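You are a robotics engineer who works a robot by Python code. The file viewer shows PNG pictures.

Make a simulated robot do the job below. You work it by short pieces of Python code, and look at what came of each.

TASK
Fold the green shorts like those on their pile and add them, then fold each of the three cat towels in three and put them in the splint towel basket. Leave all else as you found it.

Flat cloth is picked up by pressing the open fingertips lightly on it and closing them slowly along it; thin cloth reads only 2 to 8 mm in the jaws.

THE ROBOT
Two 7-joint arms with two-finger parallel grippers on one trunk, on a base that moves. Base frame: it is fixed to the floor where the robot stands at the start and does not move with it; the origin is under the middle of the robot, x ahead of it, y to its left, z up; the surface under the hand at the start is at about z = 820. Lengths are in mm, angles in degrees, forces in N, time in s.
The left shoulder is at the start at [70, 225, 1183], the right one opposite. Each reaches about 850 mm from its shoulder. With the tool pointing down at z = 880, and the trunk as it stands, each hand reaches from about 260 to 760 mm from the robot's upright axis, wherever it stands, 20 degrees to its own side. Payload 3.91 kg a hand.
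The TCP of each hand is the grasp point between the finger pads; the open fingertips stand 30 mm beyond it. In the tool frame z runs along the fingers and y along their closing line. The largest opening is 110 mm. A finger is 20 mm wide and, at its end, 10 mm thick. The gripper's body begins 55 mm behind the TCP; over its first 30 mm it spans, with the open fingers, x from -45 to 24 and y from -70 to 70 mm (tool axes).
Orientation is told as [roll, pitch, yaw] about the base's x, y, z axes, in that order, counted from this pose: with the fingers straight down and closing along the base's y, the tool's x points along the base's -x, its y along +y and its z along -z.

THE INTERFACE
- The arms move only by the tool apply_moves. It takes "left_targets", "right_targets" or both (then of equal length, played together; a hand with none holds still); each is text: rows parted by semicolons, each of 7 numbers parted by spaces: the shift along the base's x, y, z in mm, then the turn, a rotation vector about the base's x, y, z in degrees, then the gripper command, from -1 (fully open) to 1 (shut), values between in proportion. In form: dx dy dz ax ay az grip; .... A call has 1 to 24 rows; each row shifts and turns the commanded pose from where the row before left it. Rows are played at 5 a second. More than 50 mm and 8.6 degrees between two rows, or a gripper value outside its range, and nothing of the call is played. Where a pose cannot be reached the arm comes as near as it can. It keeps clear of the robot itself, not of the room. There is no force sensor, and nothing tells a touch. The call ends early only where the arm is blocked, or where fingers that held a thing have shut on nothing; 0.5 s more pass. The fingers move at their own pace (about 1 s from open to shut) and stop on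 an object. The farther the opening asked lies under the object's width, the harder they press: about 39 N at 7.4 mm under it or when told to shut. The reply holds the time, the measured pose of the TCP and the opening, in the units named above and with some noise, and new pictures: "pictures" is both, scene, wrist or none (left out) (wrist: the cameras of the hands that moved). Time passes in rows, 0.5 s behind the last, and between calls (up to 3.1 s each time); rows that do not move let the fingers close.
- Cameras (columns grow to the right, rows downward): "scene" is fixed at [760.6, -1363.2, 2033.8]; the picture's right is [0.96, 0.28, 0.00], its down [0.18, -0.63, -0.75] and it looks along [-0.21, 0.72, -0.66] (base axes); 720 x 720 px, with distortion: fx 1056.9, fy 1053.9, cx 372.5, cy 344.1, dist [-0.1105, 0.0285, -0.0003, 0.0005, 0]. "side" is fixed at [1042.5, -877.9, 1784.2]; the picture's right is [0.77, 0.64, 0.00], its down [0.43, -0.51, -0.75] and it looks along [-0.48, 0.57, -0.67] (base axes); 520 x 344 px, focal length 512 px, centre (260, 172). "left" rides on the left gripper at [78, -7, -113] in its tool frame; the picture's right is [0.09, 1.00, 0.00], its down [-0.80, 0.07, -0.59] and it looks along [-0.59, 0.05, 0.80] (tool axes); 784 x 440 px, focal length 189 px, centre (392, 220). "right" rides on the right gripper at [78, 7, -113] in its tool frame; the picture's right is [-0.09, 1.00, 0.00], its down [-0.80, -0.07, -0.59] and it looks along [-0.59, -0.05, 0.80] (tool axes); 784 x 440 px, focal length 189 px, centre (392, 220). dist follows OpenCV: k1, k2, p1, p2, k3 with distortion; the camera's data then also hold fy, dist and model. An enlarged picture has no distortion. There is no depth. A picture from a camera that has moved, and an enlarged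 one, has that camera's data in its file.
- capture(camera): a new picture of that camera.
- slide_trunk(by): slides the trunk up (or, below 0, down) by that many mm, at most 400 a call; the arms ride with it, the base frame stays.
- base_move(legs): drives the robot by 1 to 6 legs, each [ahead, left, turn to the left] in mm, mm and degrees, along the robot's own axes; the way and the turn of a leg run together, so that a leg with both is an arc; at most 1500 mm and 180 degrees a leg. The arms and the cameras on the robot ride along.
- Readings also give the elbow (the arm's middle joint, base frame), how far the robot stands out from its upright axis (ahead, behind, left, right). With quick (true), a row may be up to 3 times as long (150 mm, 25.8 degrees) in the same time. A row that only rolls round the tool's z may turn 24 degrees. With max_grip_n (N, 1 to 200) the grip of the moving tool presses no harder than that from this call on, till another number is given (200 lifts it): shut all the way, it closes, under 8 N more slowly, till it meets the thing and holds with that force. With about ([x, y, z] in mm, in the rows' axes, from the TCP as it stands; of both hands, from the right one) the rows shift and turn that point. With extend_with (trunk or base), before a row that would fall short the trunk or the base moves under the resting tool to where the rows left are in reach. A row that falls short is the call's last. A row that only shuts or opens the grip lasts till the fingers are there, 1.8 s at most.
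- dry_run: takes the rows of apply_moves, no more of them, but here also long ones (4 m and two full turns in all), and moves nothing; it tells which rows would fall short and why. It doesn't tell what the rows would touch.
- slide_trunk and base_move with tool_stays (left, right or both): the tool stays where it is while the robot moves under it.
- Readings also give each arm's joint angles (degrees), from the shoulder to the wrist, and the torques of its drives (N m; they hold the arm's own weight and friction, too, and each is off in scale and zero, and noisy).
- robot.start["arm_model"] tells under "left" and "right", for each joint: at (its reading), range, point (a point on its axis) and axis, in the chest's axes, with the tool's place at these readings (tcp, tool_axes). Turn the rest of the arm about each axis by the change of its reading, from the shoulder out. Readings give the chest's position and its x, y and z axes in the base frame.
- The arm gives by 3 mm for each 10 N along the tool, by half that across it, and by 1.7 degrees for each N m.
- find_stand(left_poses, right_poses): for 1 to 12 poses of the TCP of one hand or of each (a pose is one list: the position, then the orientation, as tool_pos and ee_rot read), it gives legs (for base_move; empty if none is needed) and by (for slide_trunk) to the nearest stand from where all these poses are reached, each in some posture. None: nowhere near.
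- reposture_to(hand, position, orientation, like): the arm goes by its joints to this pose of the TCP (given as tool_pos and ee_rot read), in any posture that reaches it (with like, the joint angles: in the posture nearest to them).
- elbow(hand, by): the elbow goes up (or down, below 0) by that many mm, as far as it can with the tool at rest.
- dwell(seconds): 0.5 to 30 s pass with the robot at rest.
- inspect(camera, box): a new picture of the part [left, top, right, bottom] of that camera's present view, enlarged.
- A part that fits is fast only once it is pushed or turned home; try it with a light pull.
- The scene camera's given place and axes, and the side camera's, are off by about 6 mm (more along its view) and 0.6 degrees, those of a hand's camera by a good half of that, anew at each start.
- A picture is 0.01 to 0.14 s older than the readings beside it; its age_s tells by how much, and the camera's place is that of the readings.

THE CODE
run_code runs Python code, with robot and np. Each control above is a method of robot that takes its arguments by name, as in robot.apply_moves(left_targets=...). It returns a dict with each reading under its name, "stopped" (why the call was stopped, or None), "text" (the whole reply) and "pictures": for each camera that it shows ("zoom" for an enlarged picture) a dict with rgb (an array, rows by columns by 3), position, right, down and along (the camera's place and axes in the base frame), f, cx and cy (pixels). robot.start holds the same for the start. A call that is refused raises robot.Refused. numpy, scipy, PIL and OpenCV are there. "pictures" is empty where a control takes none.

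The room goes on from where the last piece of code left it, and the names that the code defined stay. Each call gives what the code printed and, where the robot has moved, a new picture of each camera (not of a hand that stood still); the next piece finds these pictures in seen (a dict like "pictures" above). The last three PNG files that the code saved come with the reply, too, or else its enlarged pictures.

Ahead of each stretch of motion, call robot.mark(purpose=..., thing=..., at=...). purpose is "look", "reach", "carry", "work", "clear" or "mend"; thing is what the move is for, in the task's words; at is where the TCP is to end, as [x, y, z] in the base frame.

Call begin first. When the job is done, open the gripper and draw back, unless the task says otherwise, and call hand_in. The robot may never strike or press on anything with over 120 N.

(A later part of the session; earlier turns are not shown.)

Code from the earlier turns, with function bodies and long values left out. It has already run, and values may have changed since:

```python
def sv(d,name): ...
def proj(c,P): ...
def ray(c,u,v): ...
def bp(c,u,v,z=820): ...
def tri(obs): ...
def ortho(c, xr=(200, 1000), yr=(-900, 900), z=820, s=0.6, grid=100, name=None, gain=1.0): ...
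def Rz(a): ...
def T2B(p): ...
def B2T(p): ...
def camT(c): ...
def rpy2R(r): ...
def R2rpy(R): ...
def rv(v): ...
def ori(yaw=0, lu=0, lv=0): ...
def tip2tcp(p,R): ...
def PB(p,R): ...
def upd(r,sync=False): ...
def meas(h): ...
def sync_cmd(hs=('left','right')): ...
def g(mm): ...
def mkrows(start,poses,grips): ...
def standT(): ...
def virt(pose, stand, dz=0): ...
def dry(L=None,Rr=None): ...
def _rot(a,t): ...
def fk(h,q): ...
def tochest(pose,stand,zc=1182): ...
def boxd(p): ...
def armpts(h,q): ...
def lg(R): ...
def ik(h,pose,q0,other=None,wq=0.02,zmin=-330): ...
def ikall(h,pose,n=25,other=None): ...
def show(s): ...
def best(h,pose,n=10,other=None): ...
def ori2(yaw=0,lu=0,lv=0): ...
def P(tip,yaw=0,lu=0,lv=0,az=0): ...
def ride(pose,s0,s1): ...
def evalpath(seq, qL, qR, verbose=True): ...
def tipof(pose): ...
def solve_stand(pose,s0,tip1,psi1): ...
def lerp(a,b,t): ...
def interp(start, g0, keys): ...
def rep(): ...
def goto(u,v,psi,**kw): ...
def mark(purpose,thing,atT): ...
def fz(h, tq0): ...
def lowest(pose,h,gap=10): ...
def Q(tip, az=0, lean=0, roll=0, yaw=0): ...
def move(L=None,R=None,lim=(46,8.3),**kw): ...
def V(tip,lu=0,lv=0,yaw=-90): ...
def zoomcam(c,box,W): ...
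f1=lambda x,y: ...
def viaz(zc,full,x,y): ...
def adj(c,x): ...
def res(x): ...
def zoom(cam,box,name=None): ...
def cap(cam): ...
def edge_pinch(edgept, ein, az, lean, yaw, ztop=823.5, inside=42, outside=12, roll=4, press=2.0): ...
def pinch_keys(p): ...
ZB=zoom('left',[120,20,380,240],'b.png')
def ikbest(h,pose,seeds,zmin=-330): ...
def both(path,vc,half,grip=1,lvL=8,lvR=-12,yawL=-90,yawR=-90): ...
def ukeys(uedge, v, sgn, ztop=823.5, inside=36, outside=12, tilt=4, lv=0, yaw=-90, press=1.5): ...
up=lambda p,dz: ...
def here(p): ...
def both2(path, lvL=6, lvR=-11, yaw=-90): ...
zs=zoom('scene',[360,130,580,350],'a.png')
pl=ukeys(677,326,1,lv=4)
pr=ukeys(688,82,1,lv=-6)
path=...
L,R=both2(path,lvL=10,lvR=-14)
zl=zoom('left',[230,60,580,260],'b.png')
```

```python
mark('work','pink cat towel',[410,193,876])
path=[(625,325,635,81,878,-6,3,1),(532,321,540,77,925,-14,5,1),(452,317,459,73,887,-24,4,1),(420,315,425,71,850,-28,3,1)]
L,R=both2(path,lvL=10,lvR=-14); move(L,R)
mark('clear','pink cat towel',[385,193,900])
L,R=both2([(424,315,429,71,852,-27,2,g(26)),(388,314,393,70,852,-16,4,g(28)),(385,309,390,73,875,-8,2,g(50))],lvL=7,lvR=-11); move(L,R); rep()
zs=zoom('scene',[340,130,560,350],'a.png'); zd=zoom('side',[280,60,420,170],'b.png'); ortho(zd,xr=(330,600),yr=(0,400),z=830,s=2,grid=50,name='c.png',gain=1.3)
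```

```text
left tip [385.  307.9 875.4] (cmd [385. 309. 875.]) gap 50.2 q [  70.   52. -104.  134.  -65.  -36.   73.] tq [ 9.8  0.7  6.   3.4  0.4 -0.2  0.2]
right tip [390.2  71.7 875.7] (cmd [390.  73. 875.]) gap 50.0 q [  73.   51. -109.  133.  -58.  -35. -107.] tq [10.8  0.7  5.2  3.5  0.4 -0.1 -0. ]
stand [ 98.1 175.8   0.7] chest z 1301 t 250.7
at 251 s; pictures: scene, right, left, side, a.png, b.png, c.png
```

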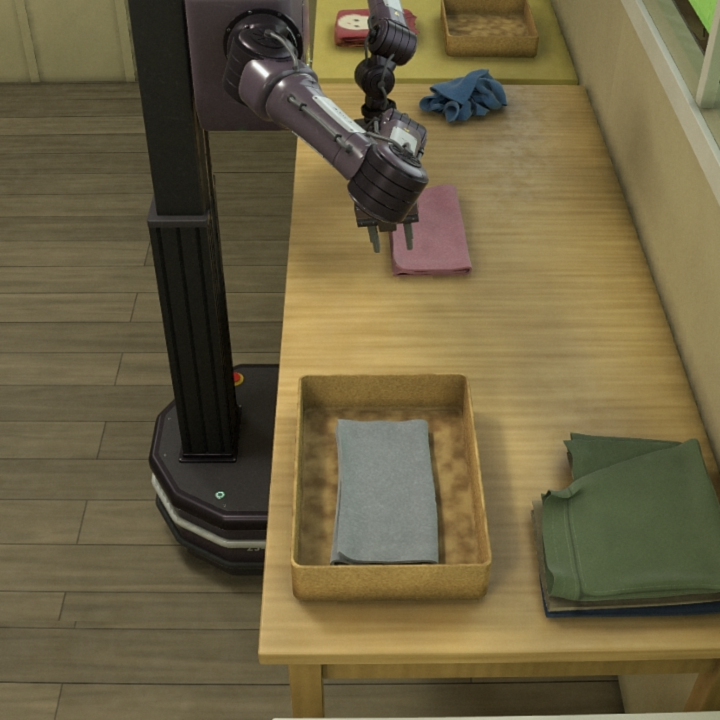

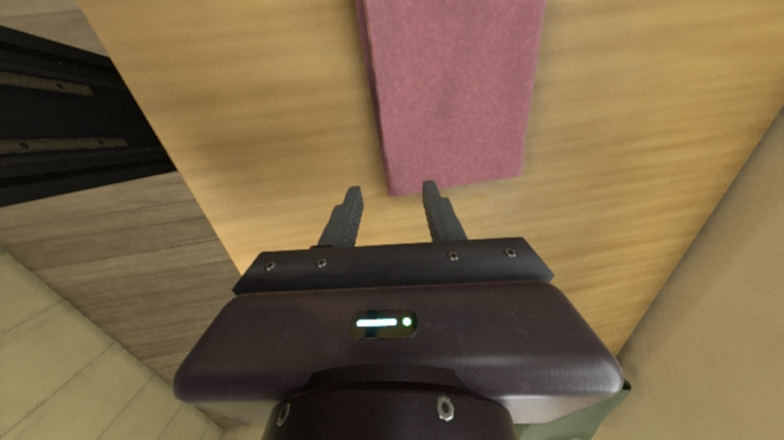

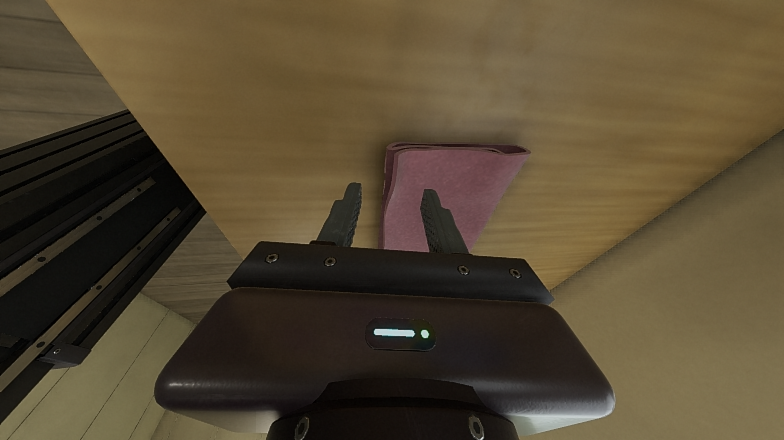

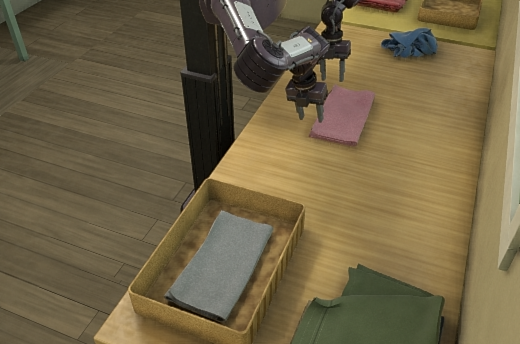

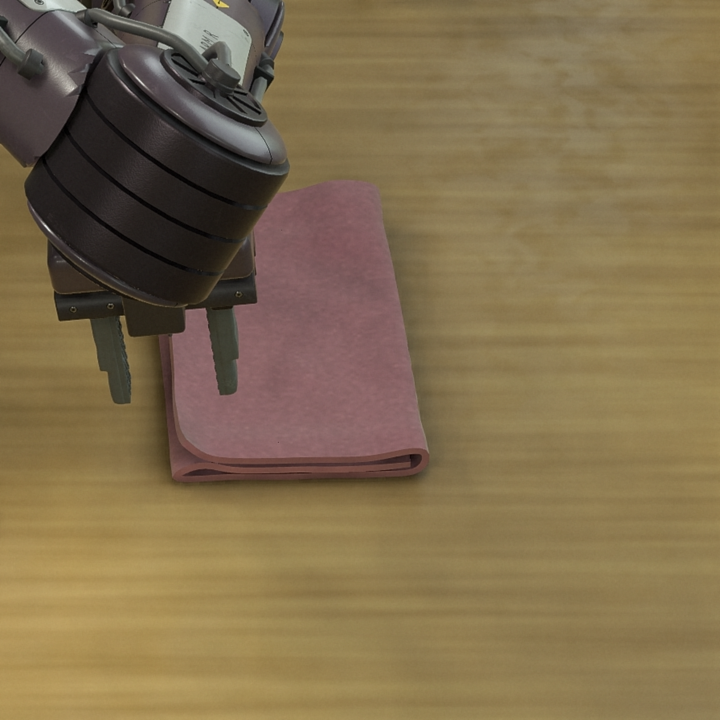

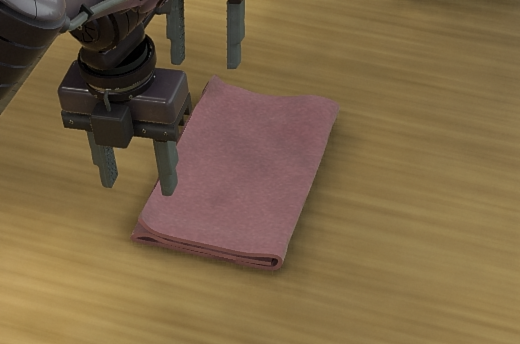

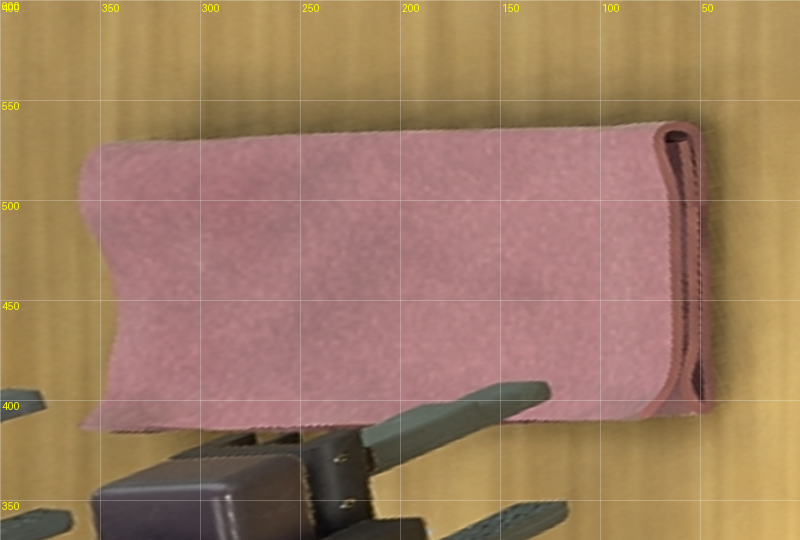

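```python
zoom('left',[370,120,550,220],'c.png')
pl=ukeys(384,312,-1,ztop=829.5,inside=42,outside=12,tilt=8,lv=6); pr=ukeys(389,80,-1,ztop=829.5,inside=42,outside=12,tilt=8,lv=-10)
mark('reach','pink cat towel',[420,196,860])
move([(pl['hover'],g(pl['op']),2),(pl['low'],g(pl['op']),2)]+pinch_keys(pl),[(pr['hover'],g(pr['op']),2),(pr['low'],g(pr['op']),2)]+pinch_keys(pr)); rep()
mark('carry','pink cat towel',[445,-489,1075])
L,R=both([(447,885,-6,3),(520,968,-5,4),(590,1048,-5,4)],194,116,lvL=5,lvR=-8); move(L,R); rep()
zoom('side',[290,0,500,140],'a.png'); zl=zoom('left',[200,40,620,280],'b.png')
```

```text
left tip [419.4 309.7 832.9] (cmd [422.  312.  828.5]) gap 7.8 q [  67.   49. -106.  122.  -58.  -35.   64.] tq [ 9.4  1.9  5.   0.1  0.4 -0.5  0. ]
right tip [425.2  79.  830.7] (cmd [427.   80.  829.2]) gap 7.0 q [  69.   46. -109.  121.  -52.  -33. -115.] tq [11.8  0.8  5.   2.   0.2 -0.2  0. ]
stand [ 98.1 175.8   0.7] chest z 1302 t 253.8
left tip [ 589.8  309.  1048.9] (cmd [ 590.  310. 1048.]) gap 7.0 q [ 112.   37. -110.  105.  -72.   12.   68.] tq [15.  -0.7  8.8 -2.3  0.4 -0.2  0.2]
right tip [ 590.2   76.9 1048.3] (cmd [ 590.   78. 1048.]) gap 6.8 q [ 108.   37. -106.  105.  -72.   11. -110.] tq [17.7 -0.2  7.8 -1.4  0.2 -0.   0. ]
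stand [ 98.1 175.8   0.7] chest z 1302 t 256.6
at 257 s; pictures: scene, right, left, side, c.png, a.png, b.png
```

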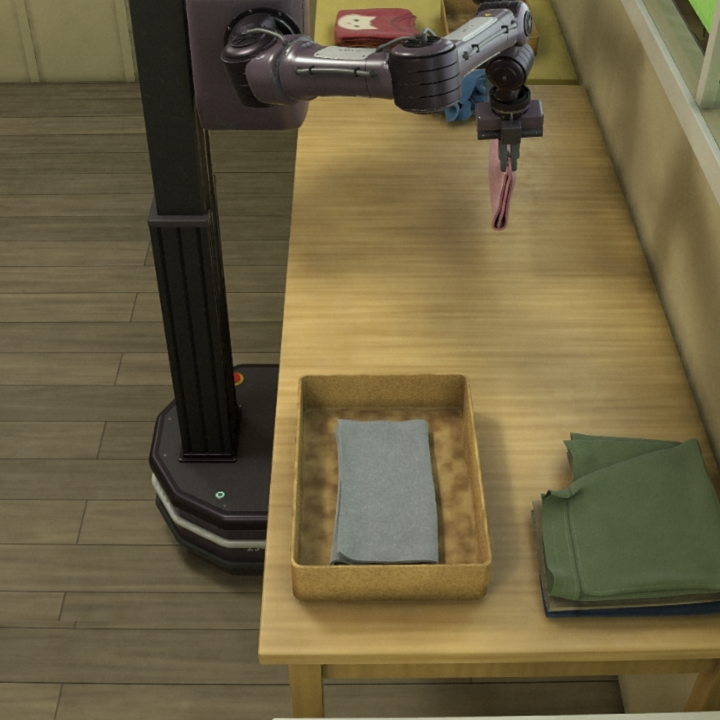

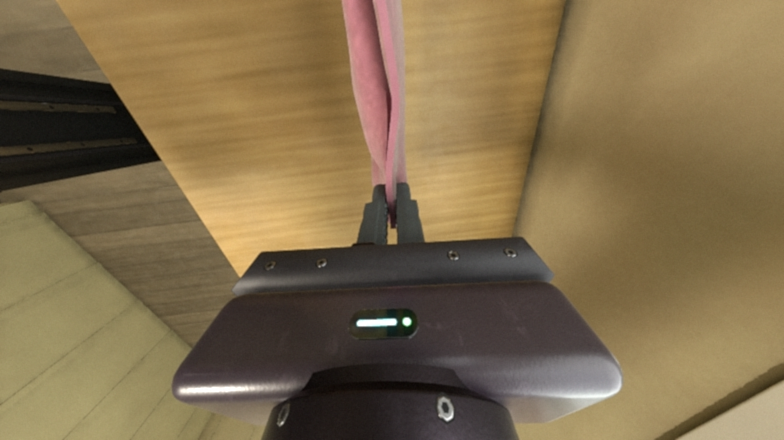

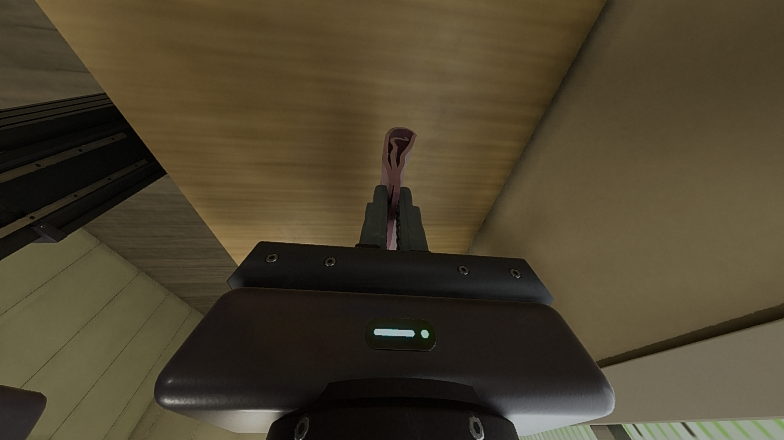

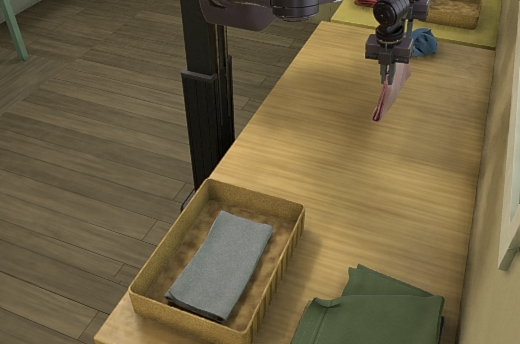

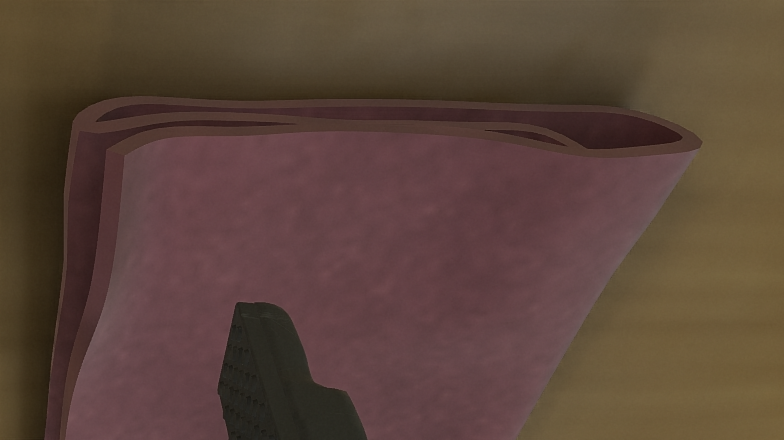

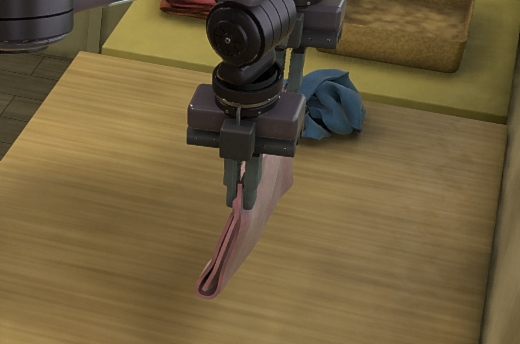

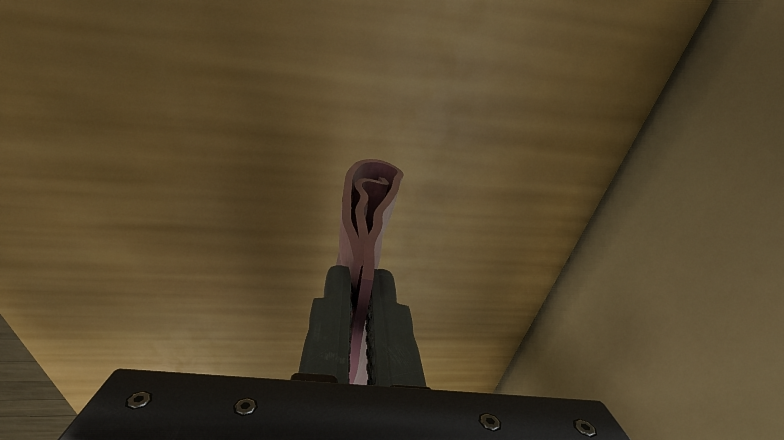

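```python
goto(-38,-494,0); rep()
L,R=both([(468,972,-5,4),(420,945,-4,3),(362,884,-4,4),(324,855,-5,3)],-489,116,lvL=3,lvR=-5)
mark('carry','pink cat towel',[322,-489,885])
move(L,R); rep()
zoom('side',[110,160,340,344],'a.png'); zr=zoom('right',[200,0,620,260],'b.png'); zl=zoom('left',[200,40,620,280],'c.png')
```

```text
left tip [ 454.5 -371.7 1047.7] (cmd [ 454.5 -371.7 1047.7]) gap 7.0 q [ 112.   36. -110.  104.  -72.   12.   68.] tq [16.  -0.8  9.  -2.2  0.2 -0.1  0.2]
right tip [ 451.4 -603.4 1047.9] (cmd [ 451.4 -603.4 1047.9]) gap 6.8 q [ 108.   37. -106.  105.  -72.   11. -110.] tq [18.   0.5  7.4 -1.4  0.2 -0.   0.1]
stand [ -42.  -499.1   -0.3] chest z 1302 t 263.1
left tip [ 323.8 -374.5  855.9] (cmd [ 324. -373.  855.]) gap 7.0 q [  90.   36. -123.  118.  -56.  -19.   76.] tq [12.1 -0.3  6.   0.9  0.1  0.3  0. ]
right tip [ 323.5 -606.   855.4] (cmd [ 324. -605.  855.]) gap 6.5 q [  87.   37. -120.  117.  -56.  -20. -105.] tq [14.2 -0.4  5.6  2.1 -0.   0.2  0.1]
stand [ -42.  -499.3   -0.3] chest z 1303 t 266.3
at 267 s; pictures: scene, right, left, side, a.png, b.png, c.png
```

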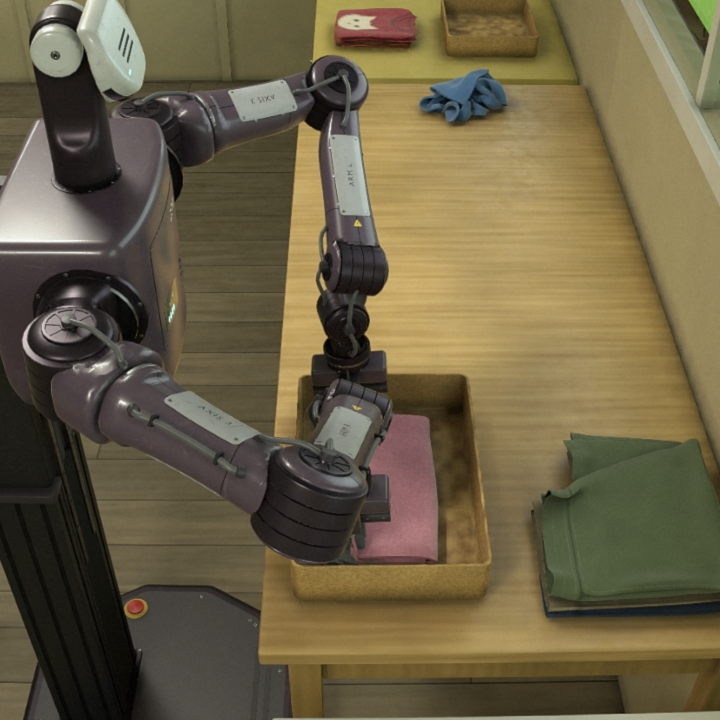

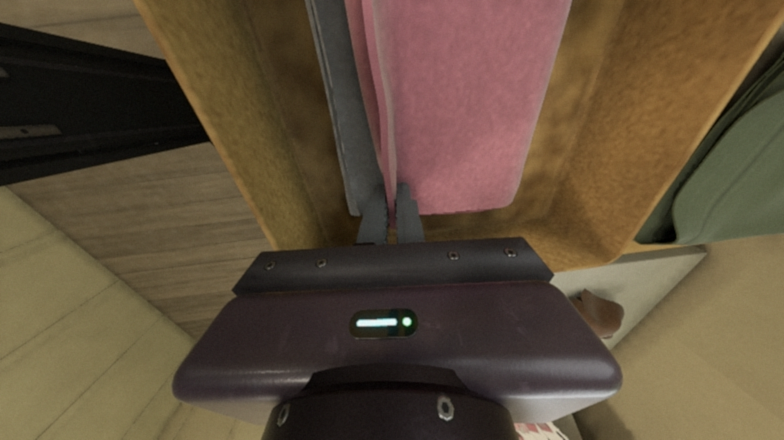

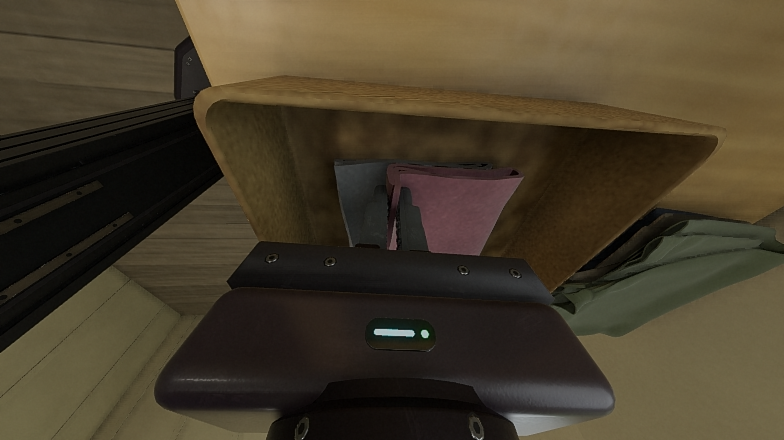

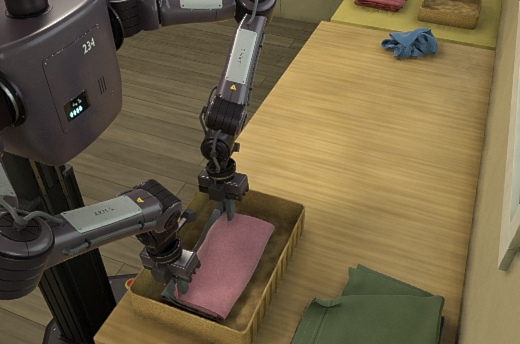

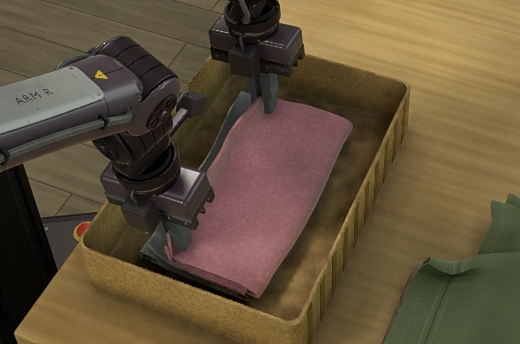

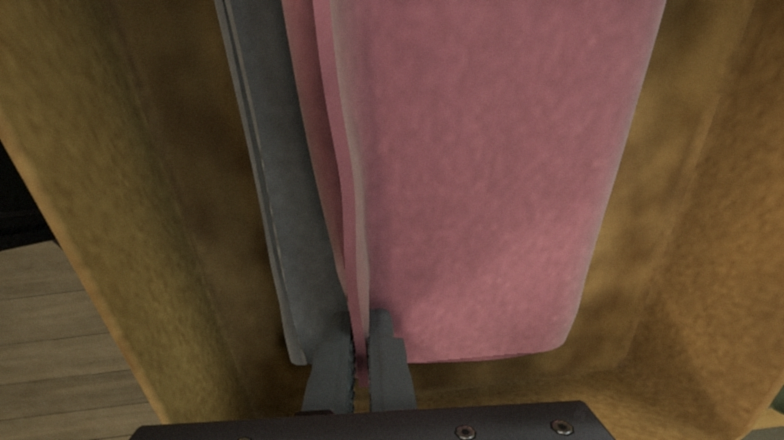

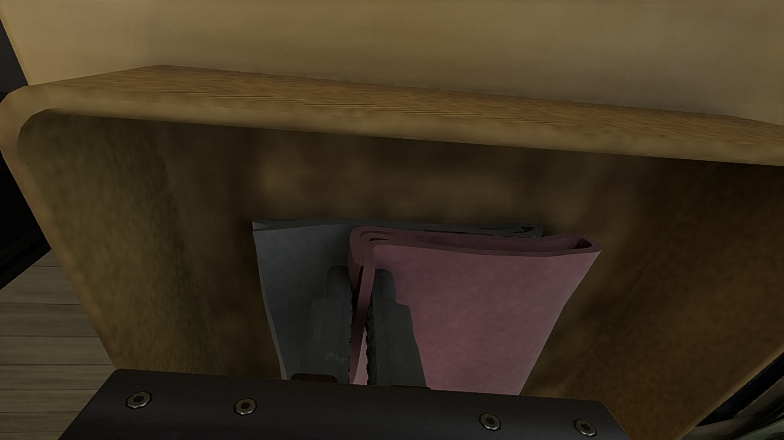

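```python
mark('clear','pink cat towel',[420,-489,1030])
L,R=both([(307,857,-4,3,g(42)),(293,866,-3,2,g(42)),(308,928,-3,3,g(50)),(425,1000,-5,4,g(54))],-489,116,lvL=3,lvR=-5); move(L,R); rep()
zoom('side',[110,160,340,344],'a.png'); ZSB=zoom('scene',[405,40,525,160],'b.png'); ZDB=zoom('side',[368,14,455,72],'c.png')
```

```text
left tip [ 425.3 -373.7  999.4] (cmd [ 425. -373. 1000.]) gap 54.0 q [ 106.   36. -112.  110.  -70.    4.   72.] tq [15.2 -0.2  8.8 -1.6  0.3 -0.2  0.2]
right tip [ 426.  -605.8  999.6] (cmd [ 425. -605. 1000.]) gap 53.8 q [ 104.   36. -109.  109.  -70.    4. -108.] tq [16.5  0.1  7.2 -1.   0.4 -0.1 -0. ]
stand [ -42.  -499.3   -0.3] chest z 1303 t 270.1
at 270 s; pictures: scene, right, left, side, a.png, b.png, c.png
```

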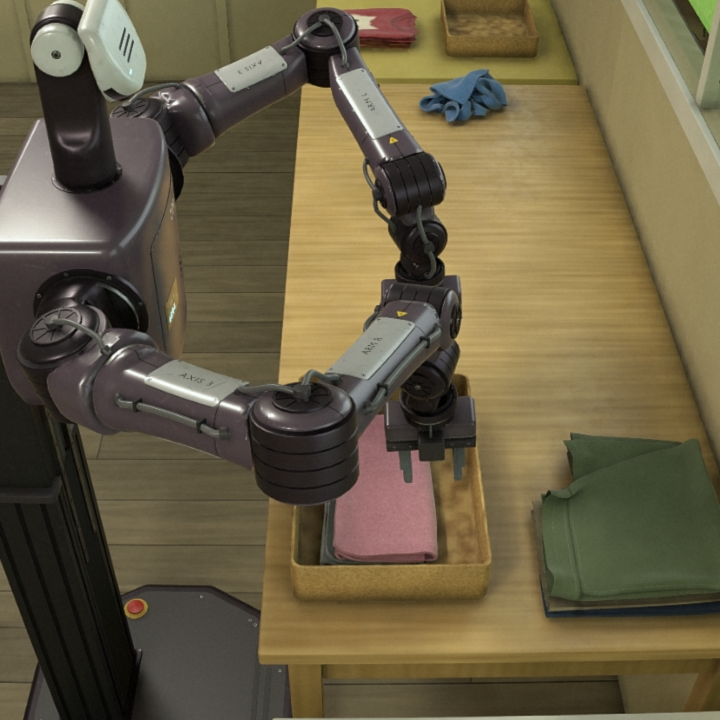

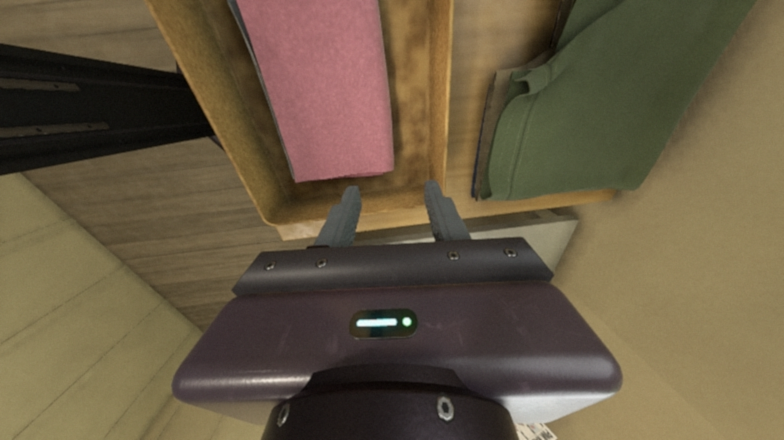

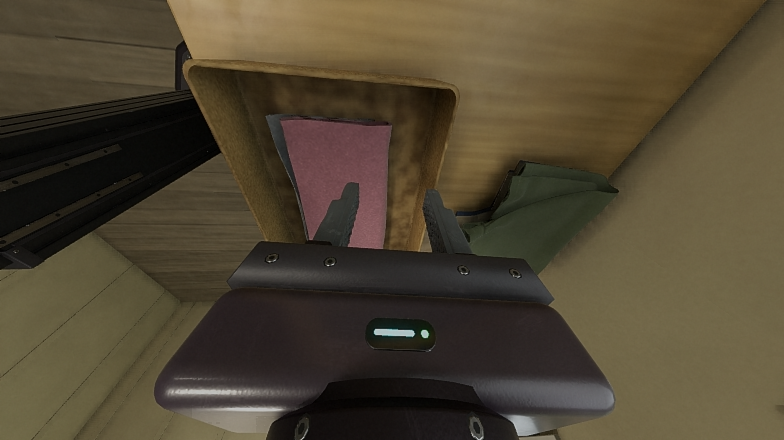

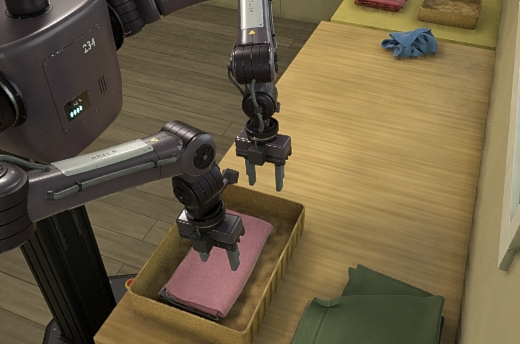

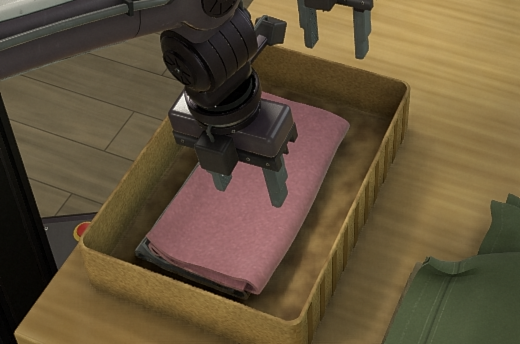

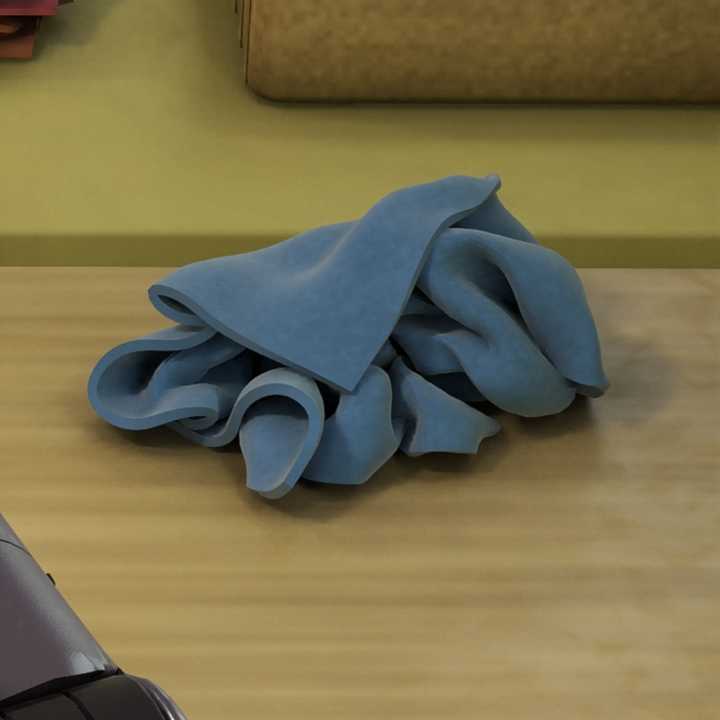

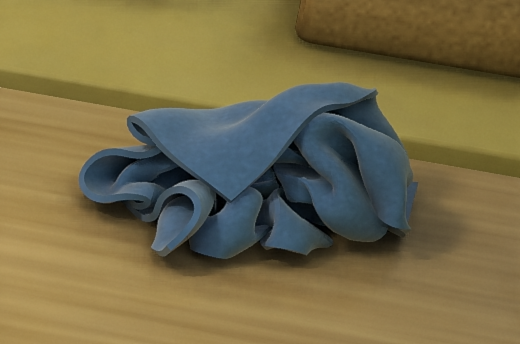

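```python
mark('reach','blue cat towel',[500,650,1030])
goto(85,440,22); rep()
ZRB=zoom('right',[300,0,700,230],'a.png'); ZLB=zoom('left',[400,80,720,260],'b.png')
print('T1',tri([(ZSB,353,390),(ZDB,231,200)]),'T2',tri([(ZSB,249,487),(ZDB,152,248)]),'peak',tri([(ZSB,497,178),(ZDB,375,92)]),'fold',tri([(ZSB,150,292),(ZDB,128,120)]))
```

```text
left tip [473.2 728.2 999.8] (cmd [473.2 728.2 999.8]) gap 54.0 q [ 106.   36. -112.  109.  -70.    4.   72.] tq [14.4 -0.9  8.3 -2.2  0.3 -0.   0.1]
right tip [558.4 511.8 999.5] (cmd [558.4 511.8 999.5]) gap 53.8 q [ 104.   36. -109.  109.  -70.    4. -108.] tq [16.3 -1.   7.3 -1.2  0.4  0.  -0. ]
stand [ 83.7 447.2  21.4] chest z 1303 t 275.4
T1 (array([569.91418144, 667.97438476, 851.20514193]), [0.7, 0.7]) T2 (array([529.38749812, 649.18512267, 818.88537247]), [0.8, 0.8]) peak (array([634.7500483 , 782.79003603, 883.81412297]), [1.0, 1.0]) fold (array([491.75255268, 717.56420097, 867.7918678 ]), [0.7, 0.7])
at 275 s; pictures: scene, right, left, side, a.png, b.png
```

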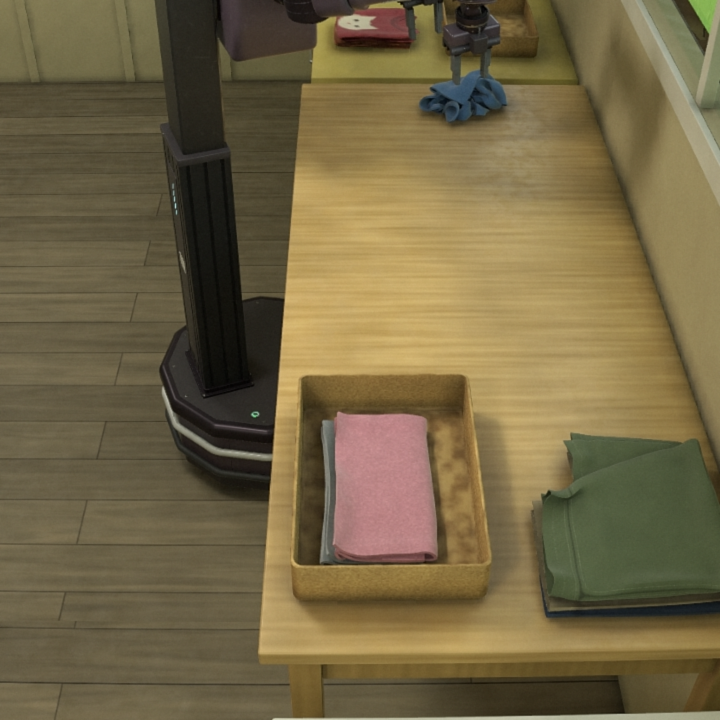

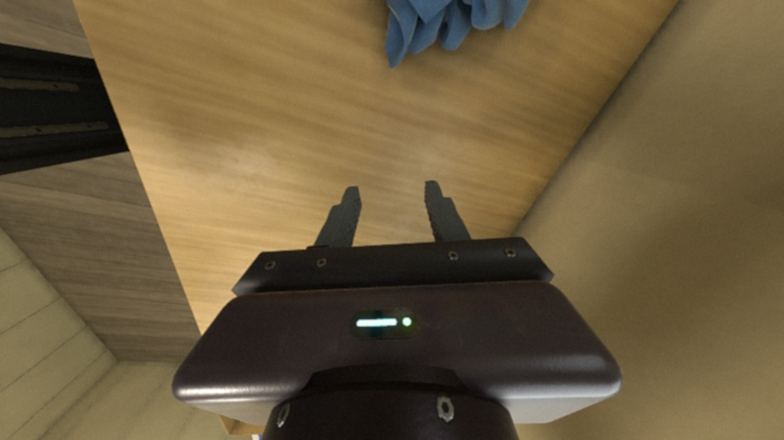

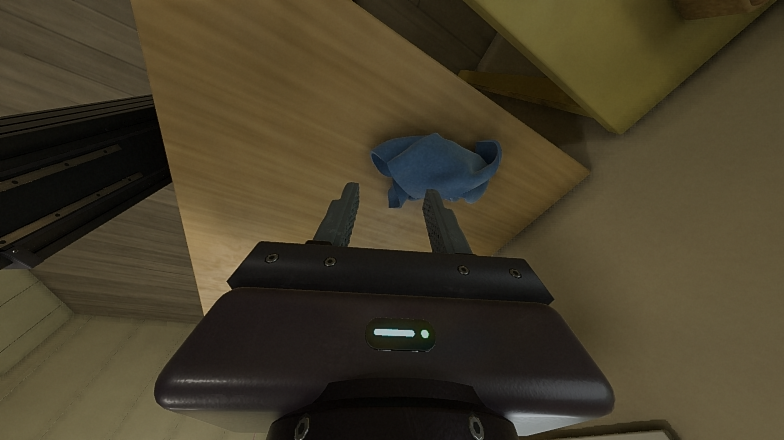

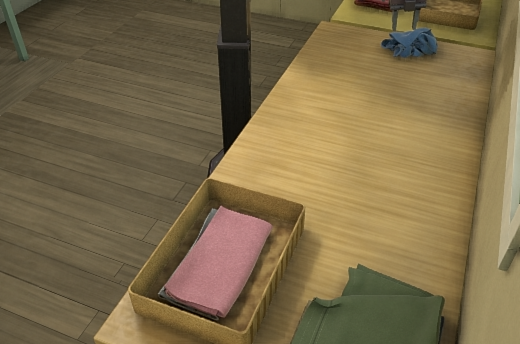

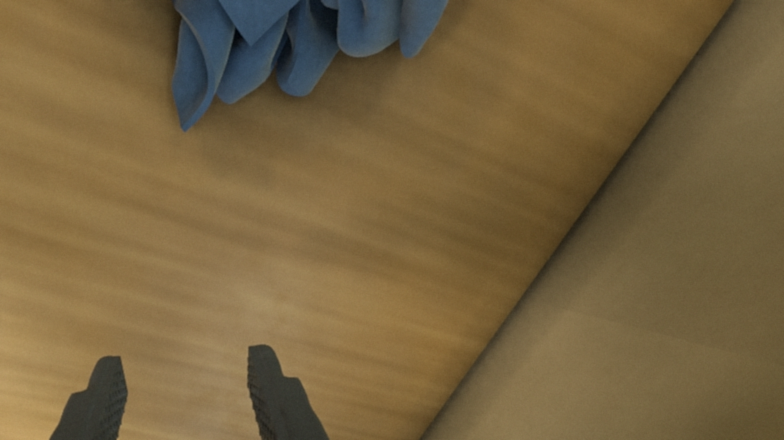

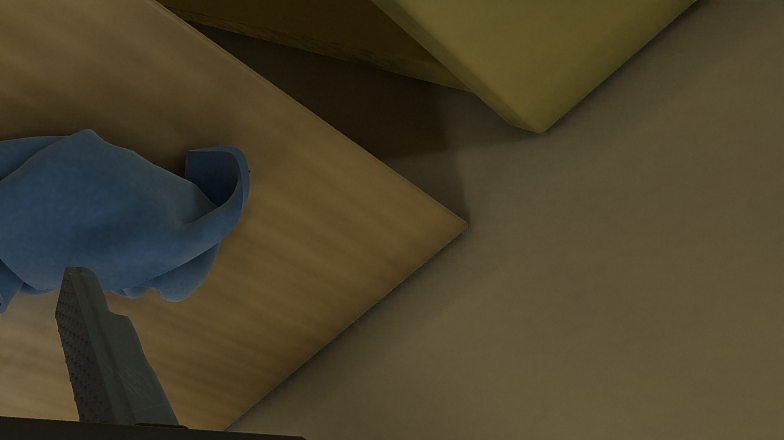

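```python
import inspect as _i
print(rep())
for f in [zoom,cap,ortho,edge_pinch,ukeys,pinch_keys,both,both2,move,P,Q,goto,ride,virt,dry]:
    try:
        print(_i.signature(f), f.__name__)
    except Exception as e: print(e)
c=cap('scene'); d=cap('side'); l=cap('left'); r_=cap('right')
from PIL import Image
Image.fromarray(c['rgb']).save('s.png'); Image.fromarray(l['rgb']).save('l.png'); Image.fromarray(r_['rgb']).save('r.png')
```

```text
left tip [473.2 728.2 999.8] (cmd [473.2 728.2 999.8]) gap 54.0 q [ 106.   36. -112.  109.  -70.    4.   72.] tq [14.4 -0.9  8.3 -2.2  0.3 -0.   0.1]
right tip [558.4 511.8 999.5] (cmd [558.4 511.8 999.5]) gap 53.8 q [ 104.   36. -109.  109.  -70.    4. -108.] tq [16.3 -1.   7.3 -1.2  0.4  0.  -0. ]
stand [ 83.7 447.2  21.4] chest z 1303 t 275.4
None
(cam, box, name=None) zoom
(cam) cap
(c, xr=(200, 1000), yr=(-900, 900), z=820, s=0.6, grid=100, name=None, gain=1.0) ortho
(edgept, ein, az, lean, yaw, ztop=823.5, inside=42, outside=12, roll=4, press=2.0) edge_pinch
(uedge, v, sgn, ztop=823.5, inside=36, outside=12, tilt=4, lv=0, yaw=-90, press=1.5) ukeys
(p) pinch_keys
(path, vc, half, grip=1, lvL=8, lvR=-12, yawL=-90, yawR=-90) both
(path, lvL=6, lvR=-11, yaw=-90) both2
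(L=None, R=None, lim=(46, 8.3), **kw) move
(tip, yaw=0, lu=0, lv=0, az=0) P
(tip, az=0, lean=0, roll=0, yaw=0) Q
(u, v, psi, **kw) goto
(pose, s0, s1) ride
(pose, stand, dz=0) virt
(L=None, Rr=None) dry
at 275 s; pictures: s.png, l.png, r.png
```

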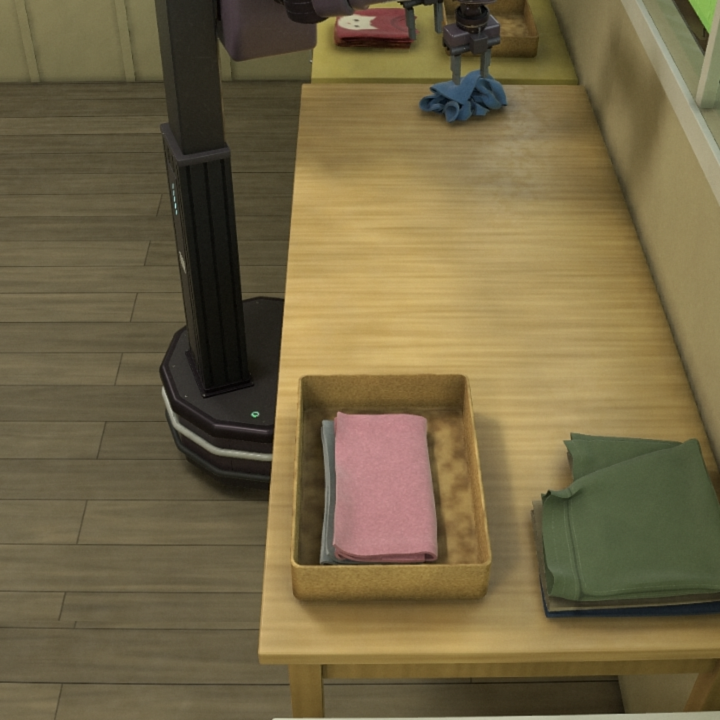

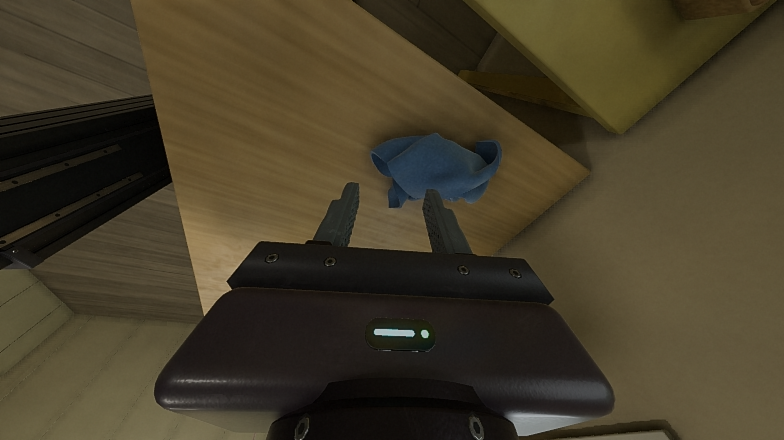

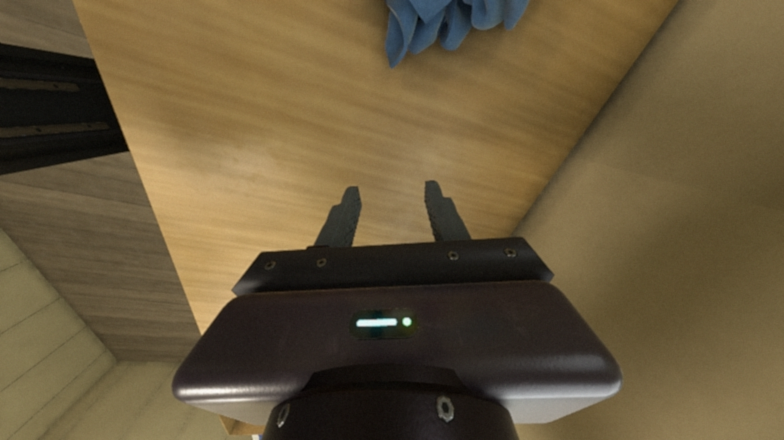

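```python
ZS=zoom('scene',[405,50,525,150],'zs.png')
ZL=zoom('left',[355,110,515,230],'zl.png')
Image.fromarray(d['rgb']).resize((1040,688)).save('d.png')
print(ZS['rgb'].shape, ZL['rgb'].shape)
```

```text
(720, 720, 3) (440, 784, 3)
at 275 s; pictures: zs.png, zl.png, d.png
```

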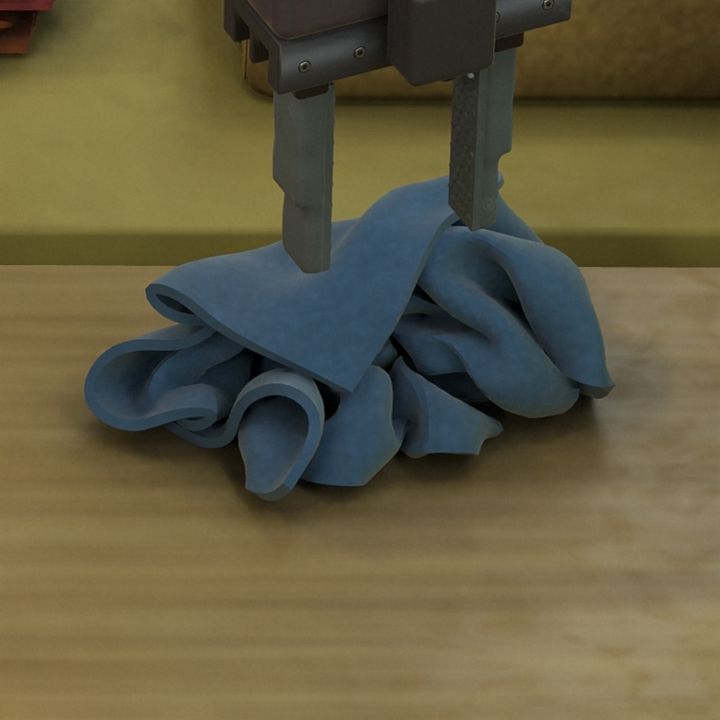

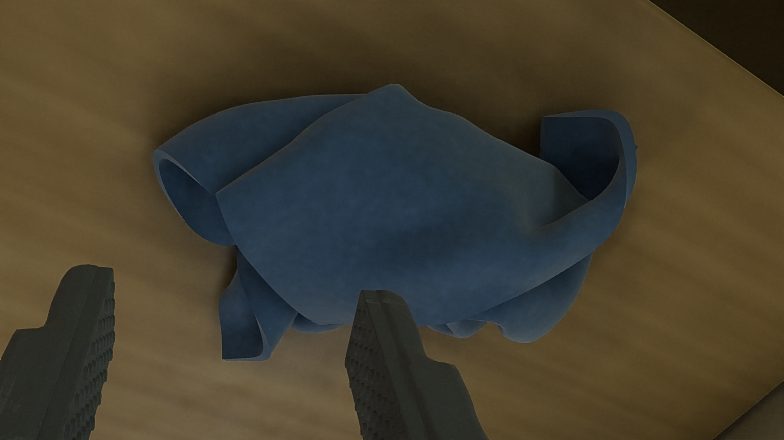

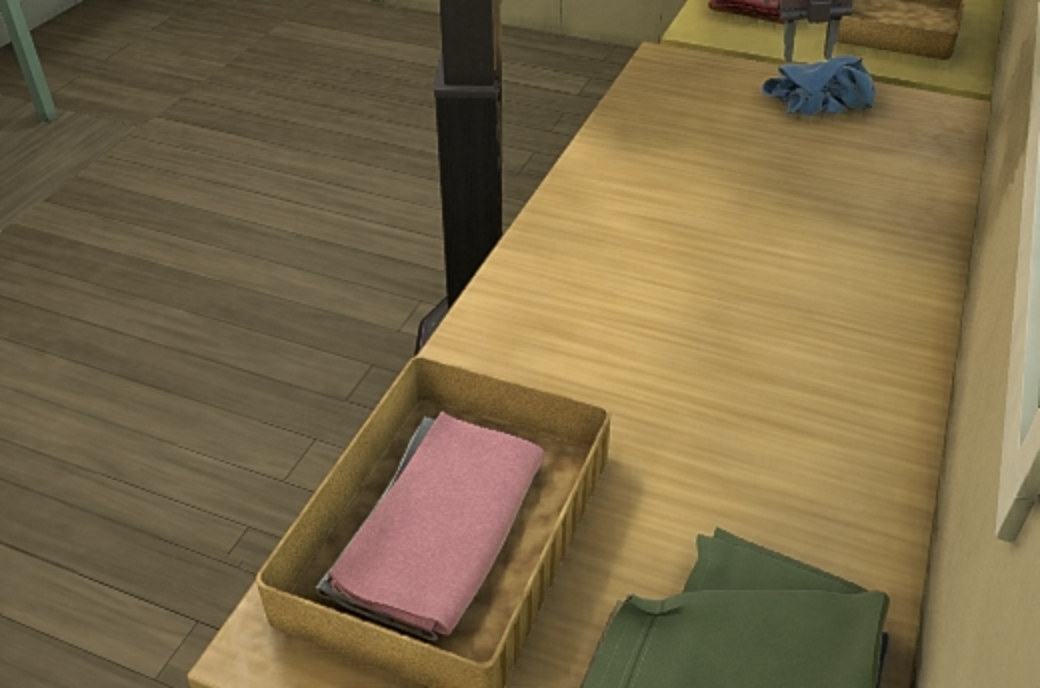

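```python
for n in ['ZB','ZLB','ZRB','ZDB','ZSB']:
    z=globals()[n]; print(n, z['rgb'].shape, np.round(z['position'],0), np.round(z['along'],2), np.round(z['right'],2), z['f'])
print('ZL',np.round(ZL['position'],0), np.round(ZL['along'],2), np.round(ZL['right'],2), ZL['f'])
def bright(a,gm=1.8): return np.clip(a.astype(float)*gm,0,255).astype(np.uint8)
Image.fromarray(bright(ZB['rgb'])).save('a.png'); Image.fromarray(bright(ZLB['rgb'])).save('b.png'); Image.fromarray(bright(ZRB['rgb'],1.3)).save('c.png')
```

```text
ZB (440, 784, 3) [ 685.  722. 1140.] [ 0.03 -0.59 -0.81] [ 0.85 -0.42  0.33] 378.4
ZLB (440, 784, 3) [ 424.  802. 1138.] [ 0.34 -0.54 -0.77] [0.89 0.44 0.08] 462.4
ZRB (440, 784, 3) [ 529.  571. 1147.] [ 0.21 -0.48 -0.86] [0.96 0.27 0.08] 361.9
ZDB (344, 520, 3) [  733. -1141.  1782.] [-0.29  0.69 -0.67] [ 0.92  0.38 -0.01] 3035.3
ZSB (720, 720, 3) [  332. -1527.  2036.] [ 0.01  0.75 -0.66] [ 1.   -0.01  0.  ] 6179.2
ZL [ 424.  802. 1138.] [ 0.34 -0.54 -0.77] [0.89 0.44 0.08] 693.6
at 275 s; pictures: a.png, b.png, c.png
```

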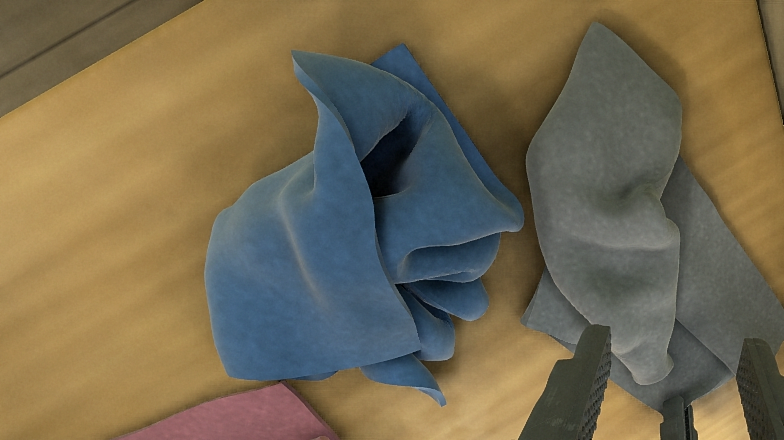

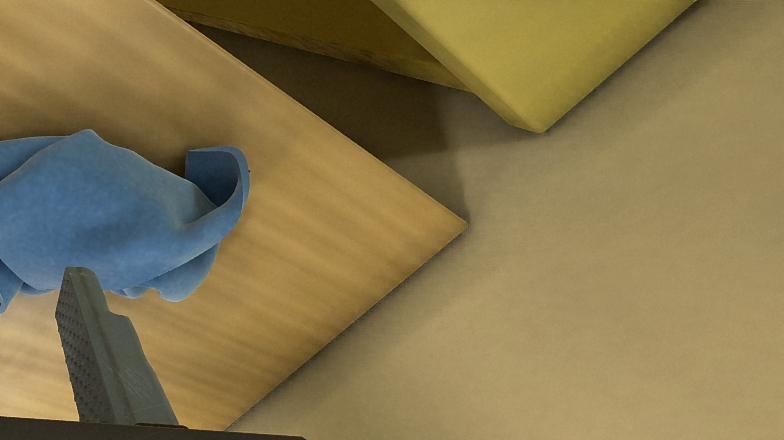

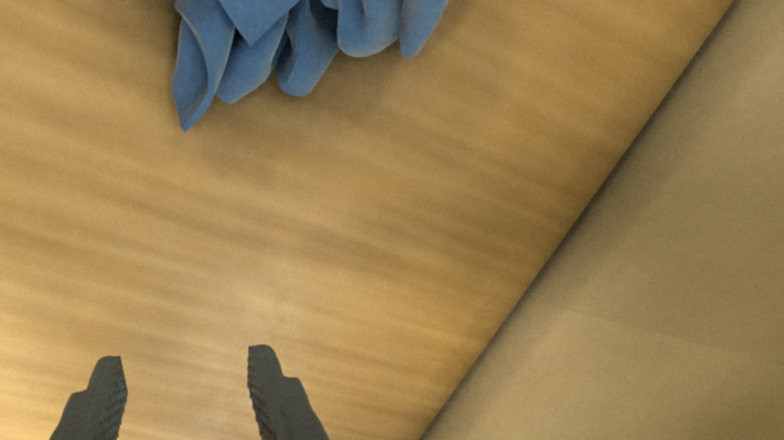

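```python
print(tri([(ZB,293,50),(ZL,541,117)]))
print(tri([(ZB,293,50),(ZL,615,112)]))
print(tri([(ZB,404,43),(ZL,637,147)]))
print(bp(ZB,404,43,823),bp(ZL,637,147,823))
def proj(c,p):
    q=np.array(p,float)-np.array(c['position']); z=q@np.array(c['along'])
    return np.round([c['cx']+c['f']*(q@np.array(c['right']))/z, c['cy']+c['f']*(q@np.array(c['down']))/z],0)
for z in [825,840,855,870,885,900]:
    p=bp(ZB,293,50,z); print(z,np.round(p),proj(ZL,p),proj(ZS,p),proj(ZDB,p))
for z in [825,840,855,870,885,900]:
    p=bp(ZL,541,117,z); print(z,np.round(p),proj(ZB,p),proj(ZS,p),proj(ZDB,p))
ZL2=zoom('left',[445,125,515,185],'zl2.png')
Image.fromarray(bright(ZL2['rgb'],2.2)).save('zl2.png')
ZD=zoom('side',[372,18,448,66],'zd.png')
Image.fromarray(bright(ZD['rgb'],1.3)).resize((1040,688),Image.LANCZOS).save('zd.png')
Image.fromarray(bright(ZSB['rgb'],1.5)).save('zsb.png')
```

```text
(array([615.82752839, 797.42953255, 838.63582109]), [13.7, 13.7])
(array([624.34101541, 802.76384438, 858.89487625]), [1.9, 1.9])
(array([667.59386981, 795.02565479, 828.94638799]), [1.3, 1.3])
[667.63079127 797.68955751 823.        ] [671.69941637 793.7035265  823.        ]
825 [618. 815. 825.] [589.  52.] [438. 275.] [337. 148.]
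840 [621. 810. 840.] [604.  74.] [450. 247.] [346. 131.]
855 [624. 806. 855.] [620.  99.] [461. 218.] [355. 114.]
870 [627. 801. 870.] [636. 124.] [473. 189.] [363.  96.]
885 [630. 797. 885.] [654. 151.] [485. 159.] [372.  78.]
900 [634. 792. 900.] [672. 180.] [496. 129.] [381.  60.]
825 [617. 784. 825.] [346. 116.] [445. 311.] [330. 168.]
840 [608. 785. 840.] [320. 120.] [424. 276.] [320. 144.]
855 [599. 786. 855.] [289. 124.] [403. 241.] [311. 120.]
870 [590. 787. 870.] [254. 129.] [383. 205.] [301.  96.]
885 [580. 788. 885.] [214. 135.] [362. 170.] [291.  71.]
900 [571. 789. 900.] [166. 141.] [340. 134.] [282.  47.]
at 275 s; pictures: zl2.png, zd.png, zsb.png
```

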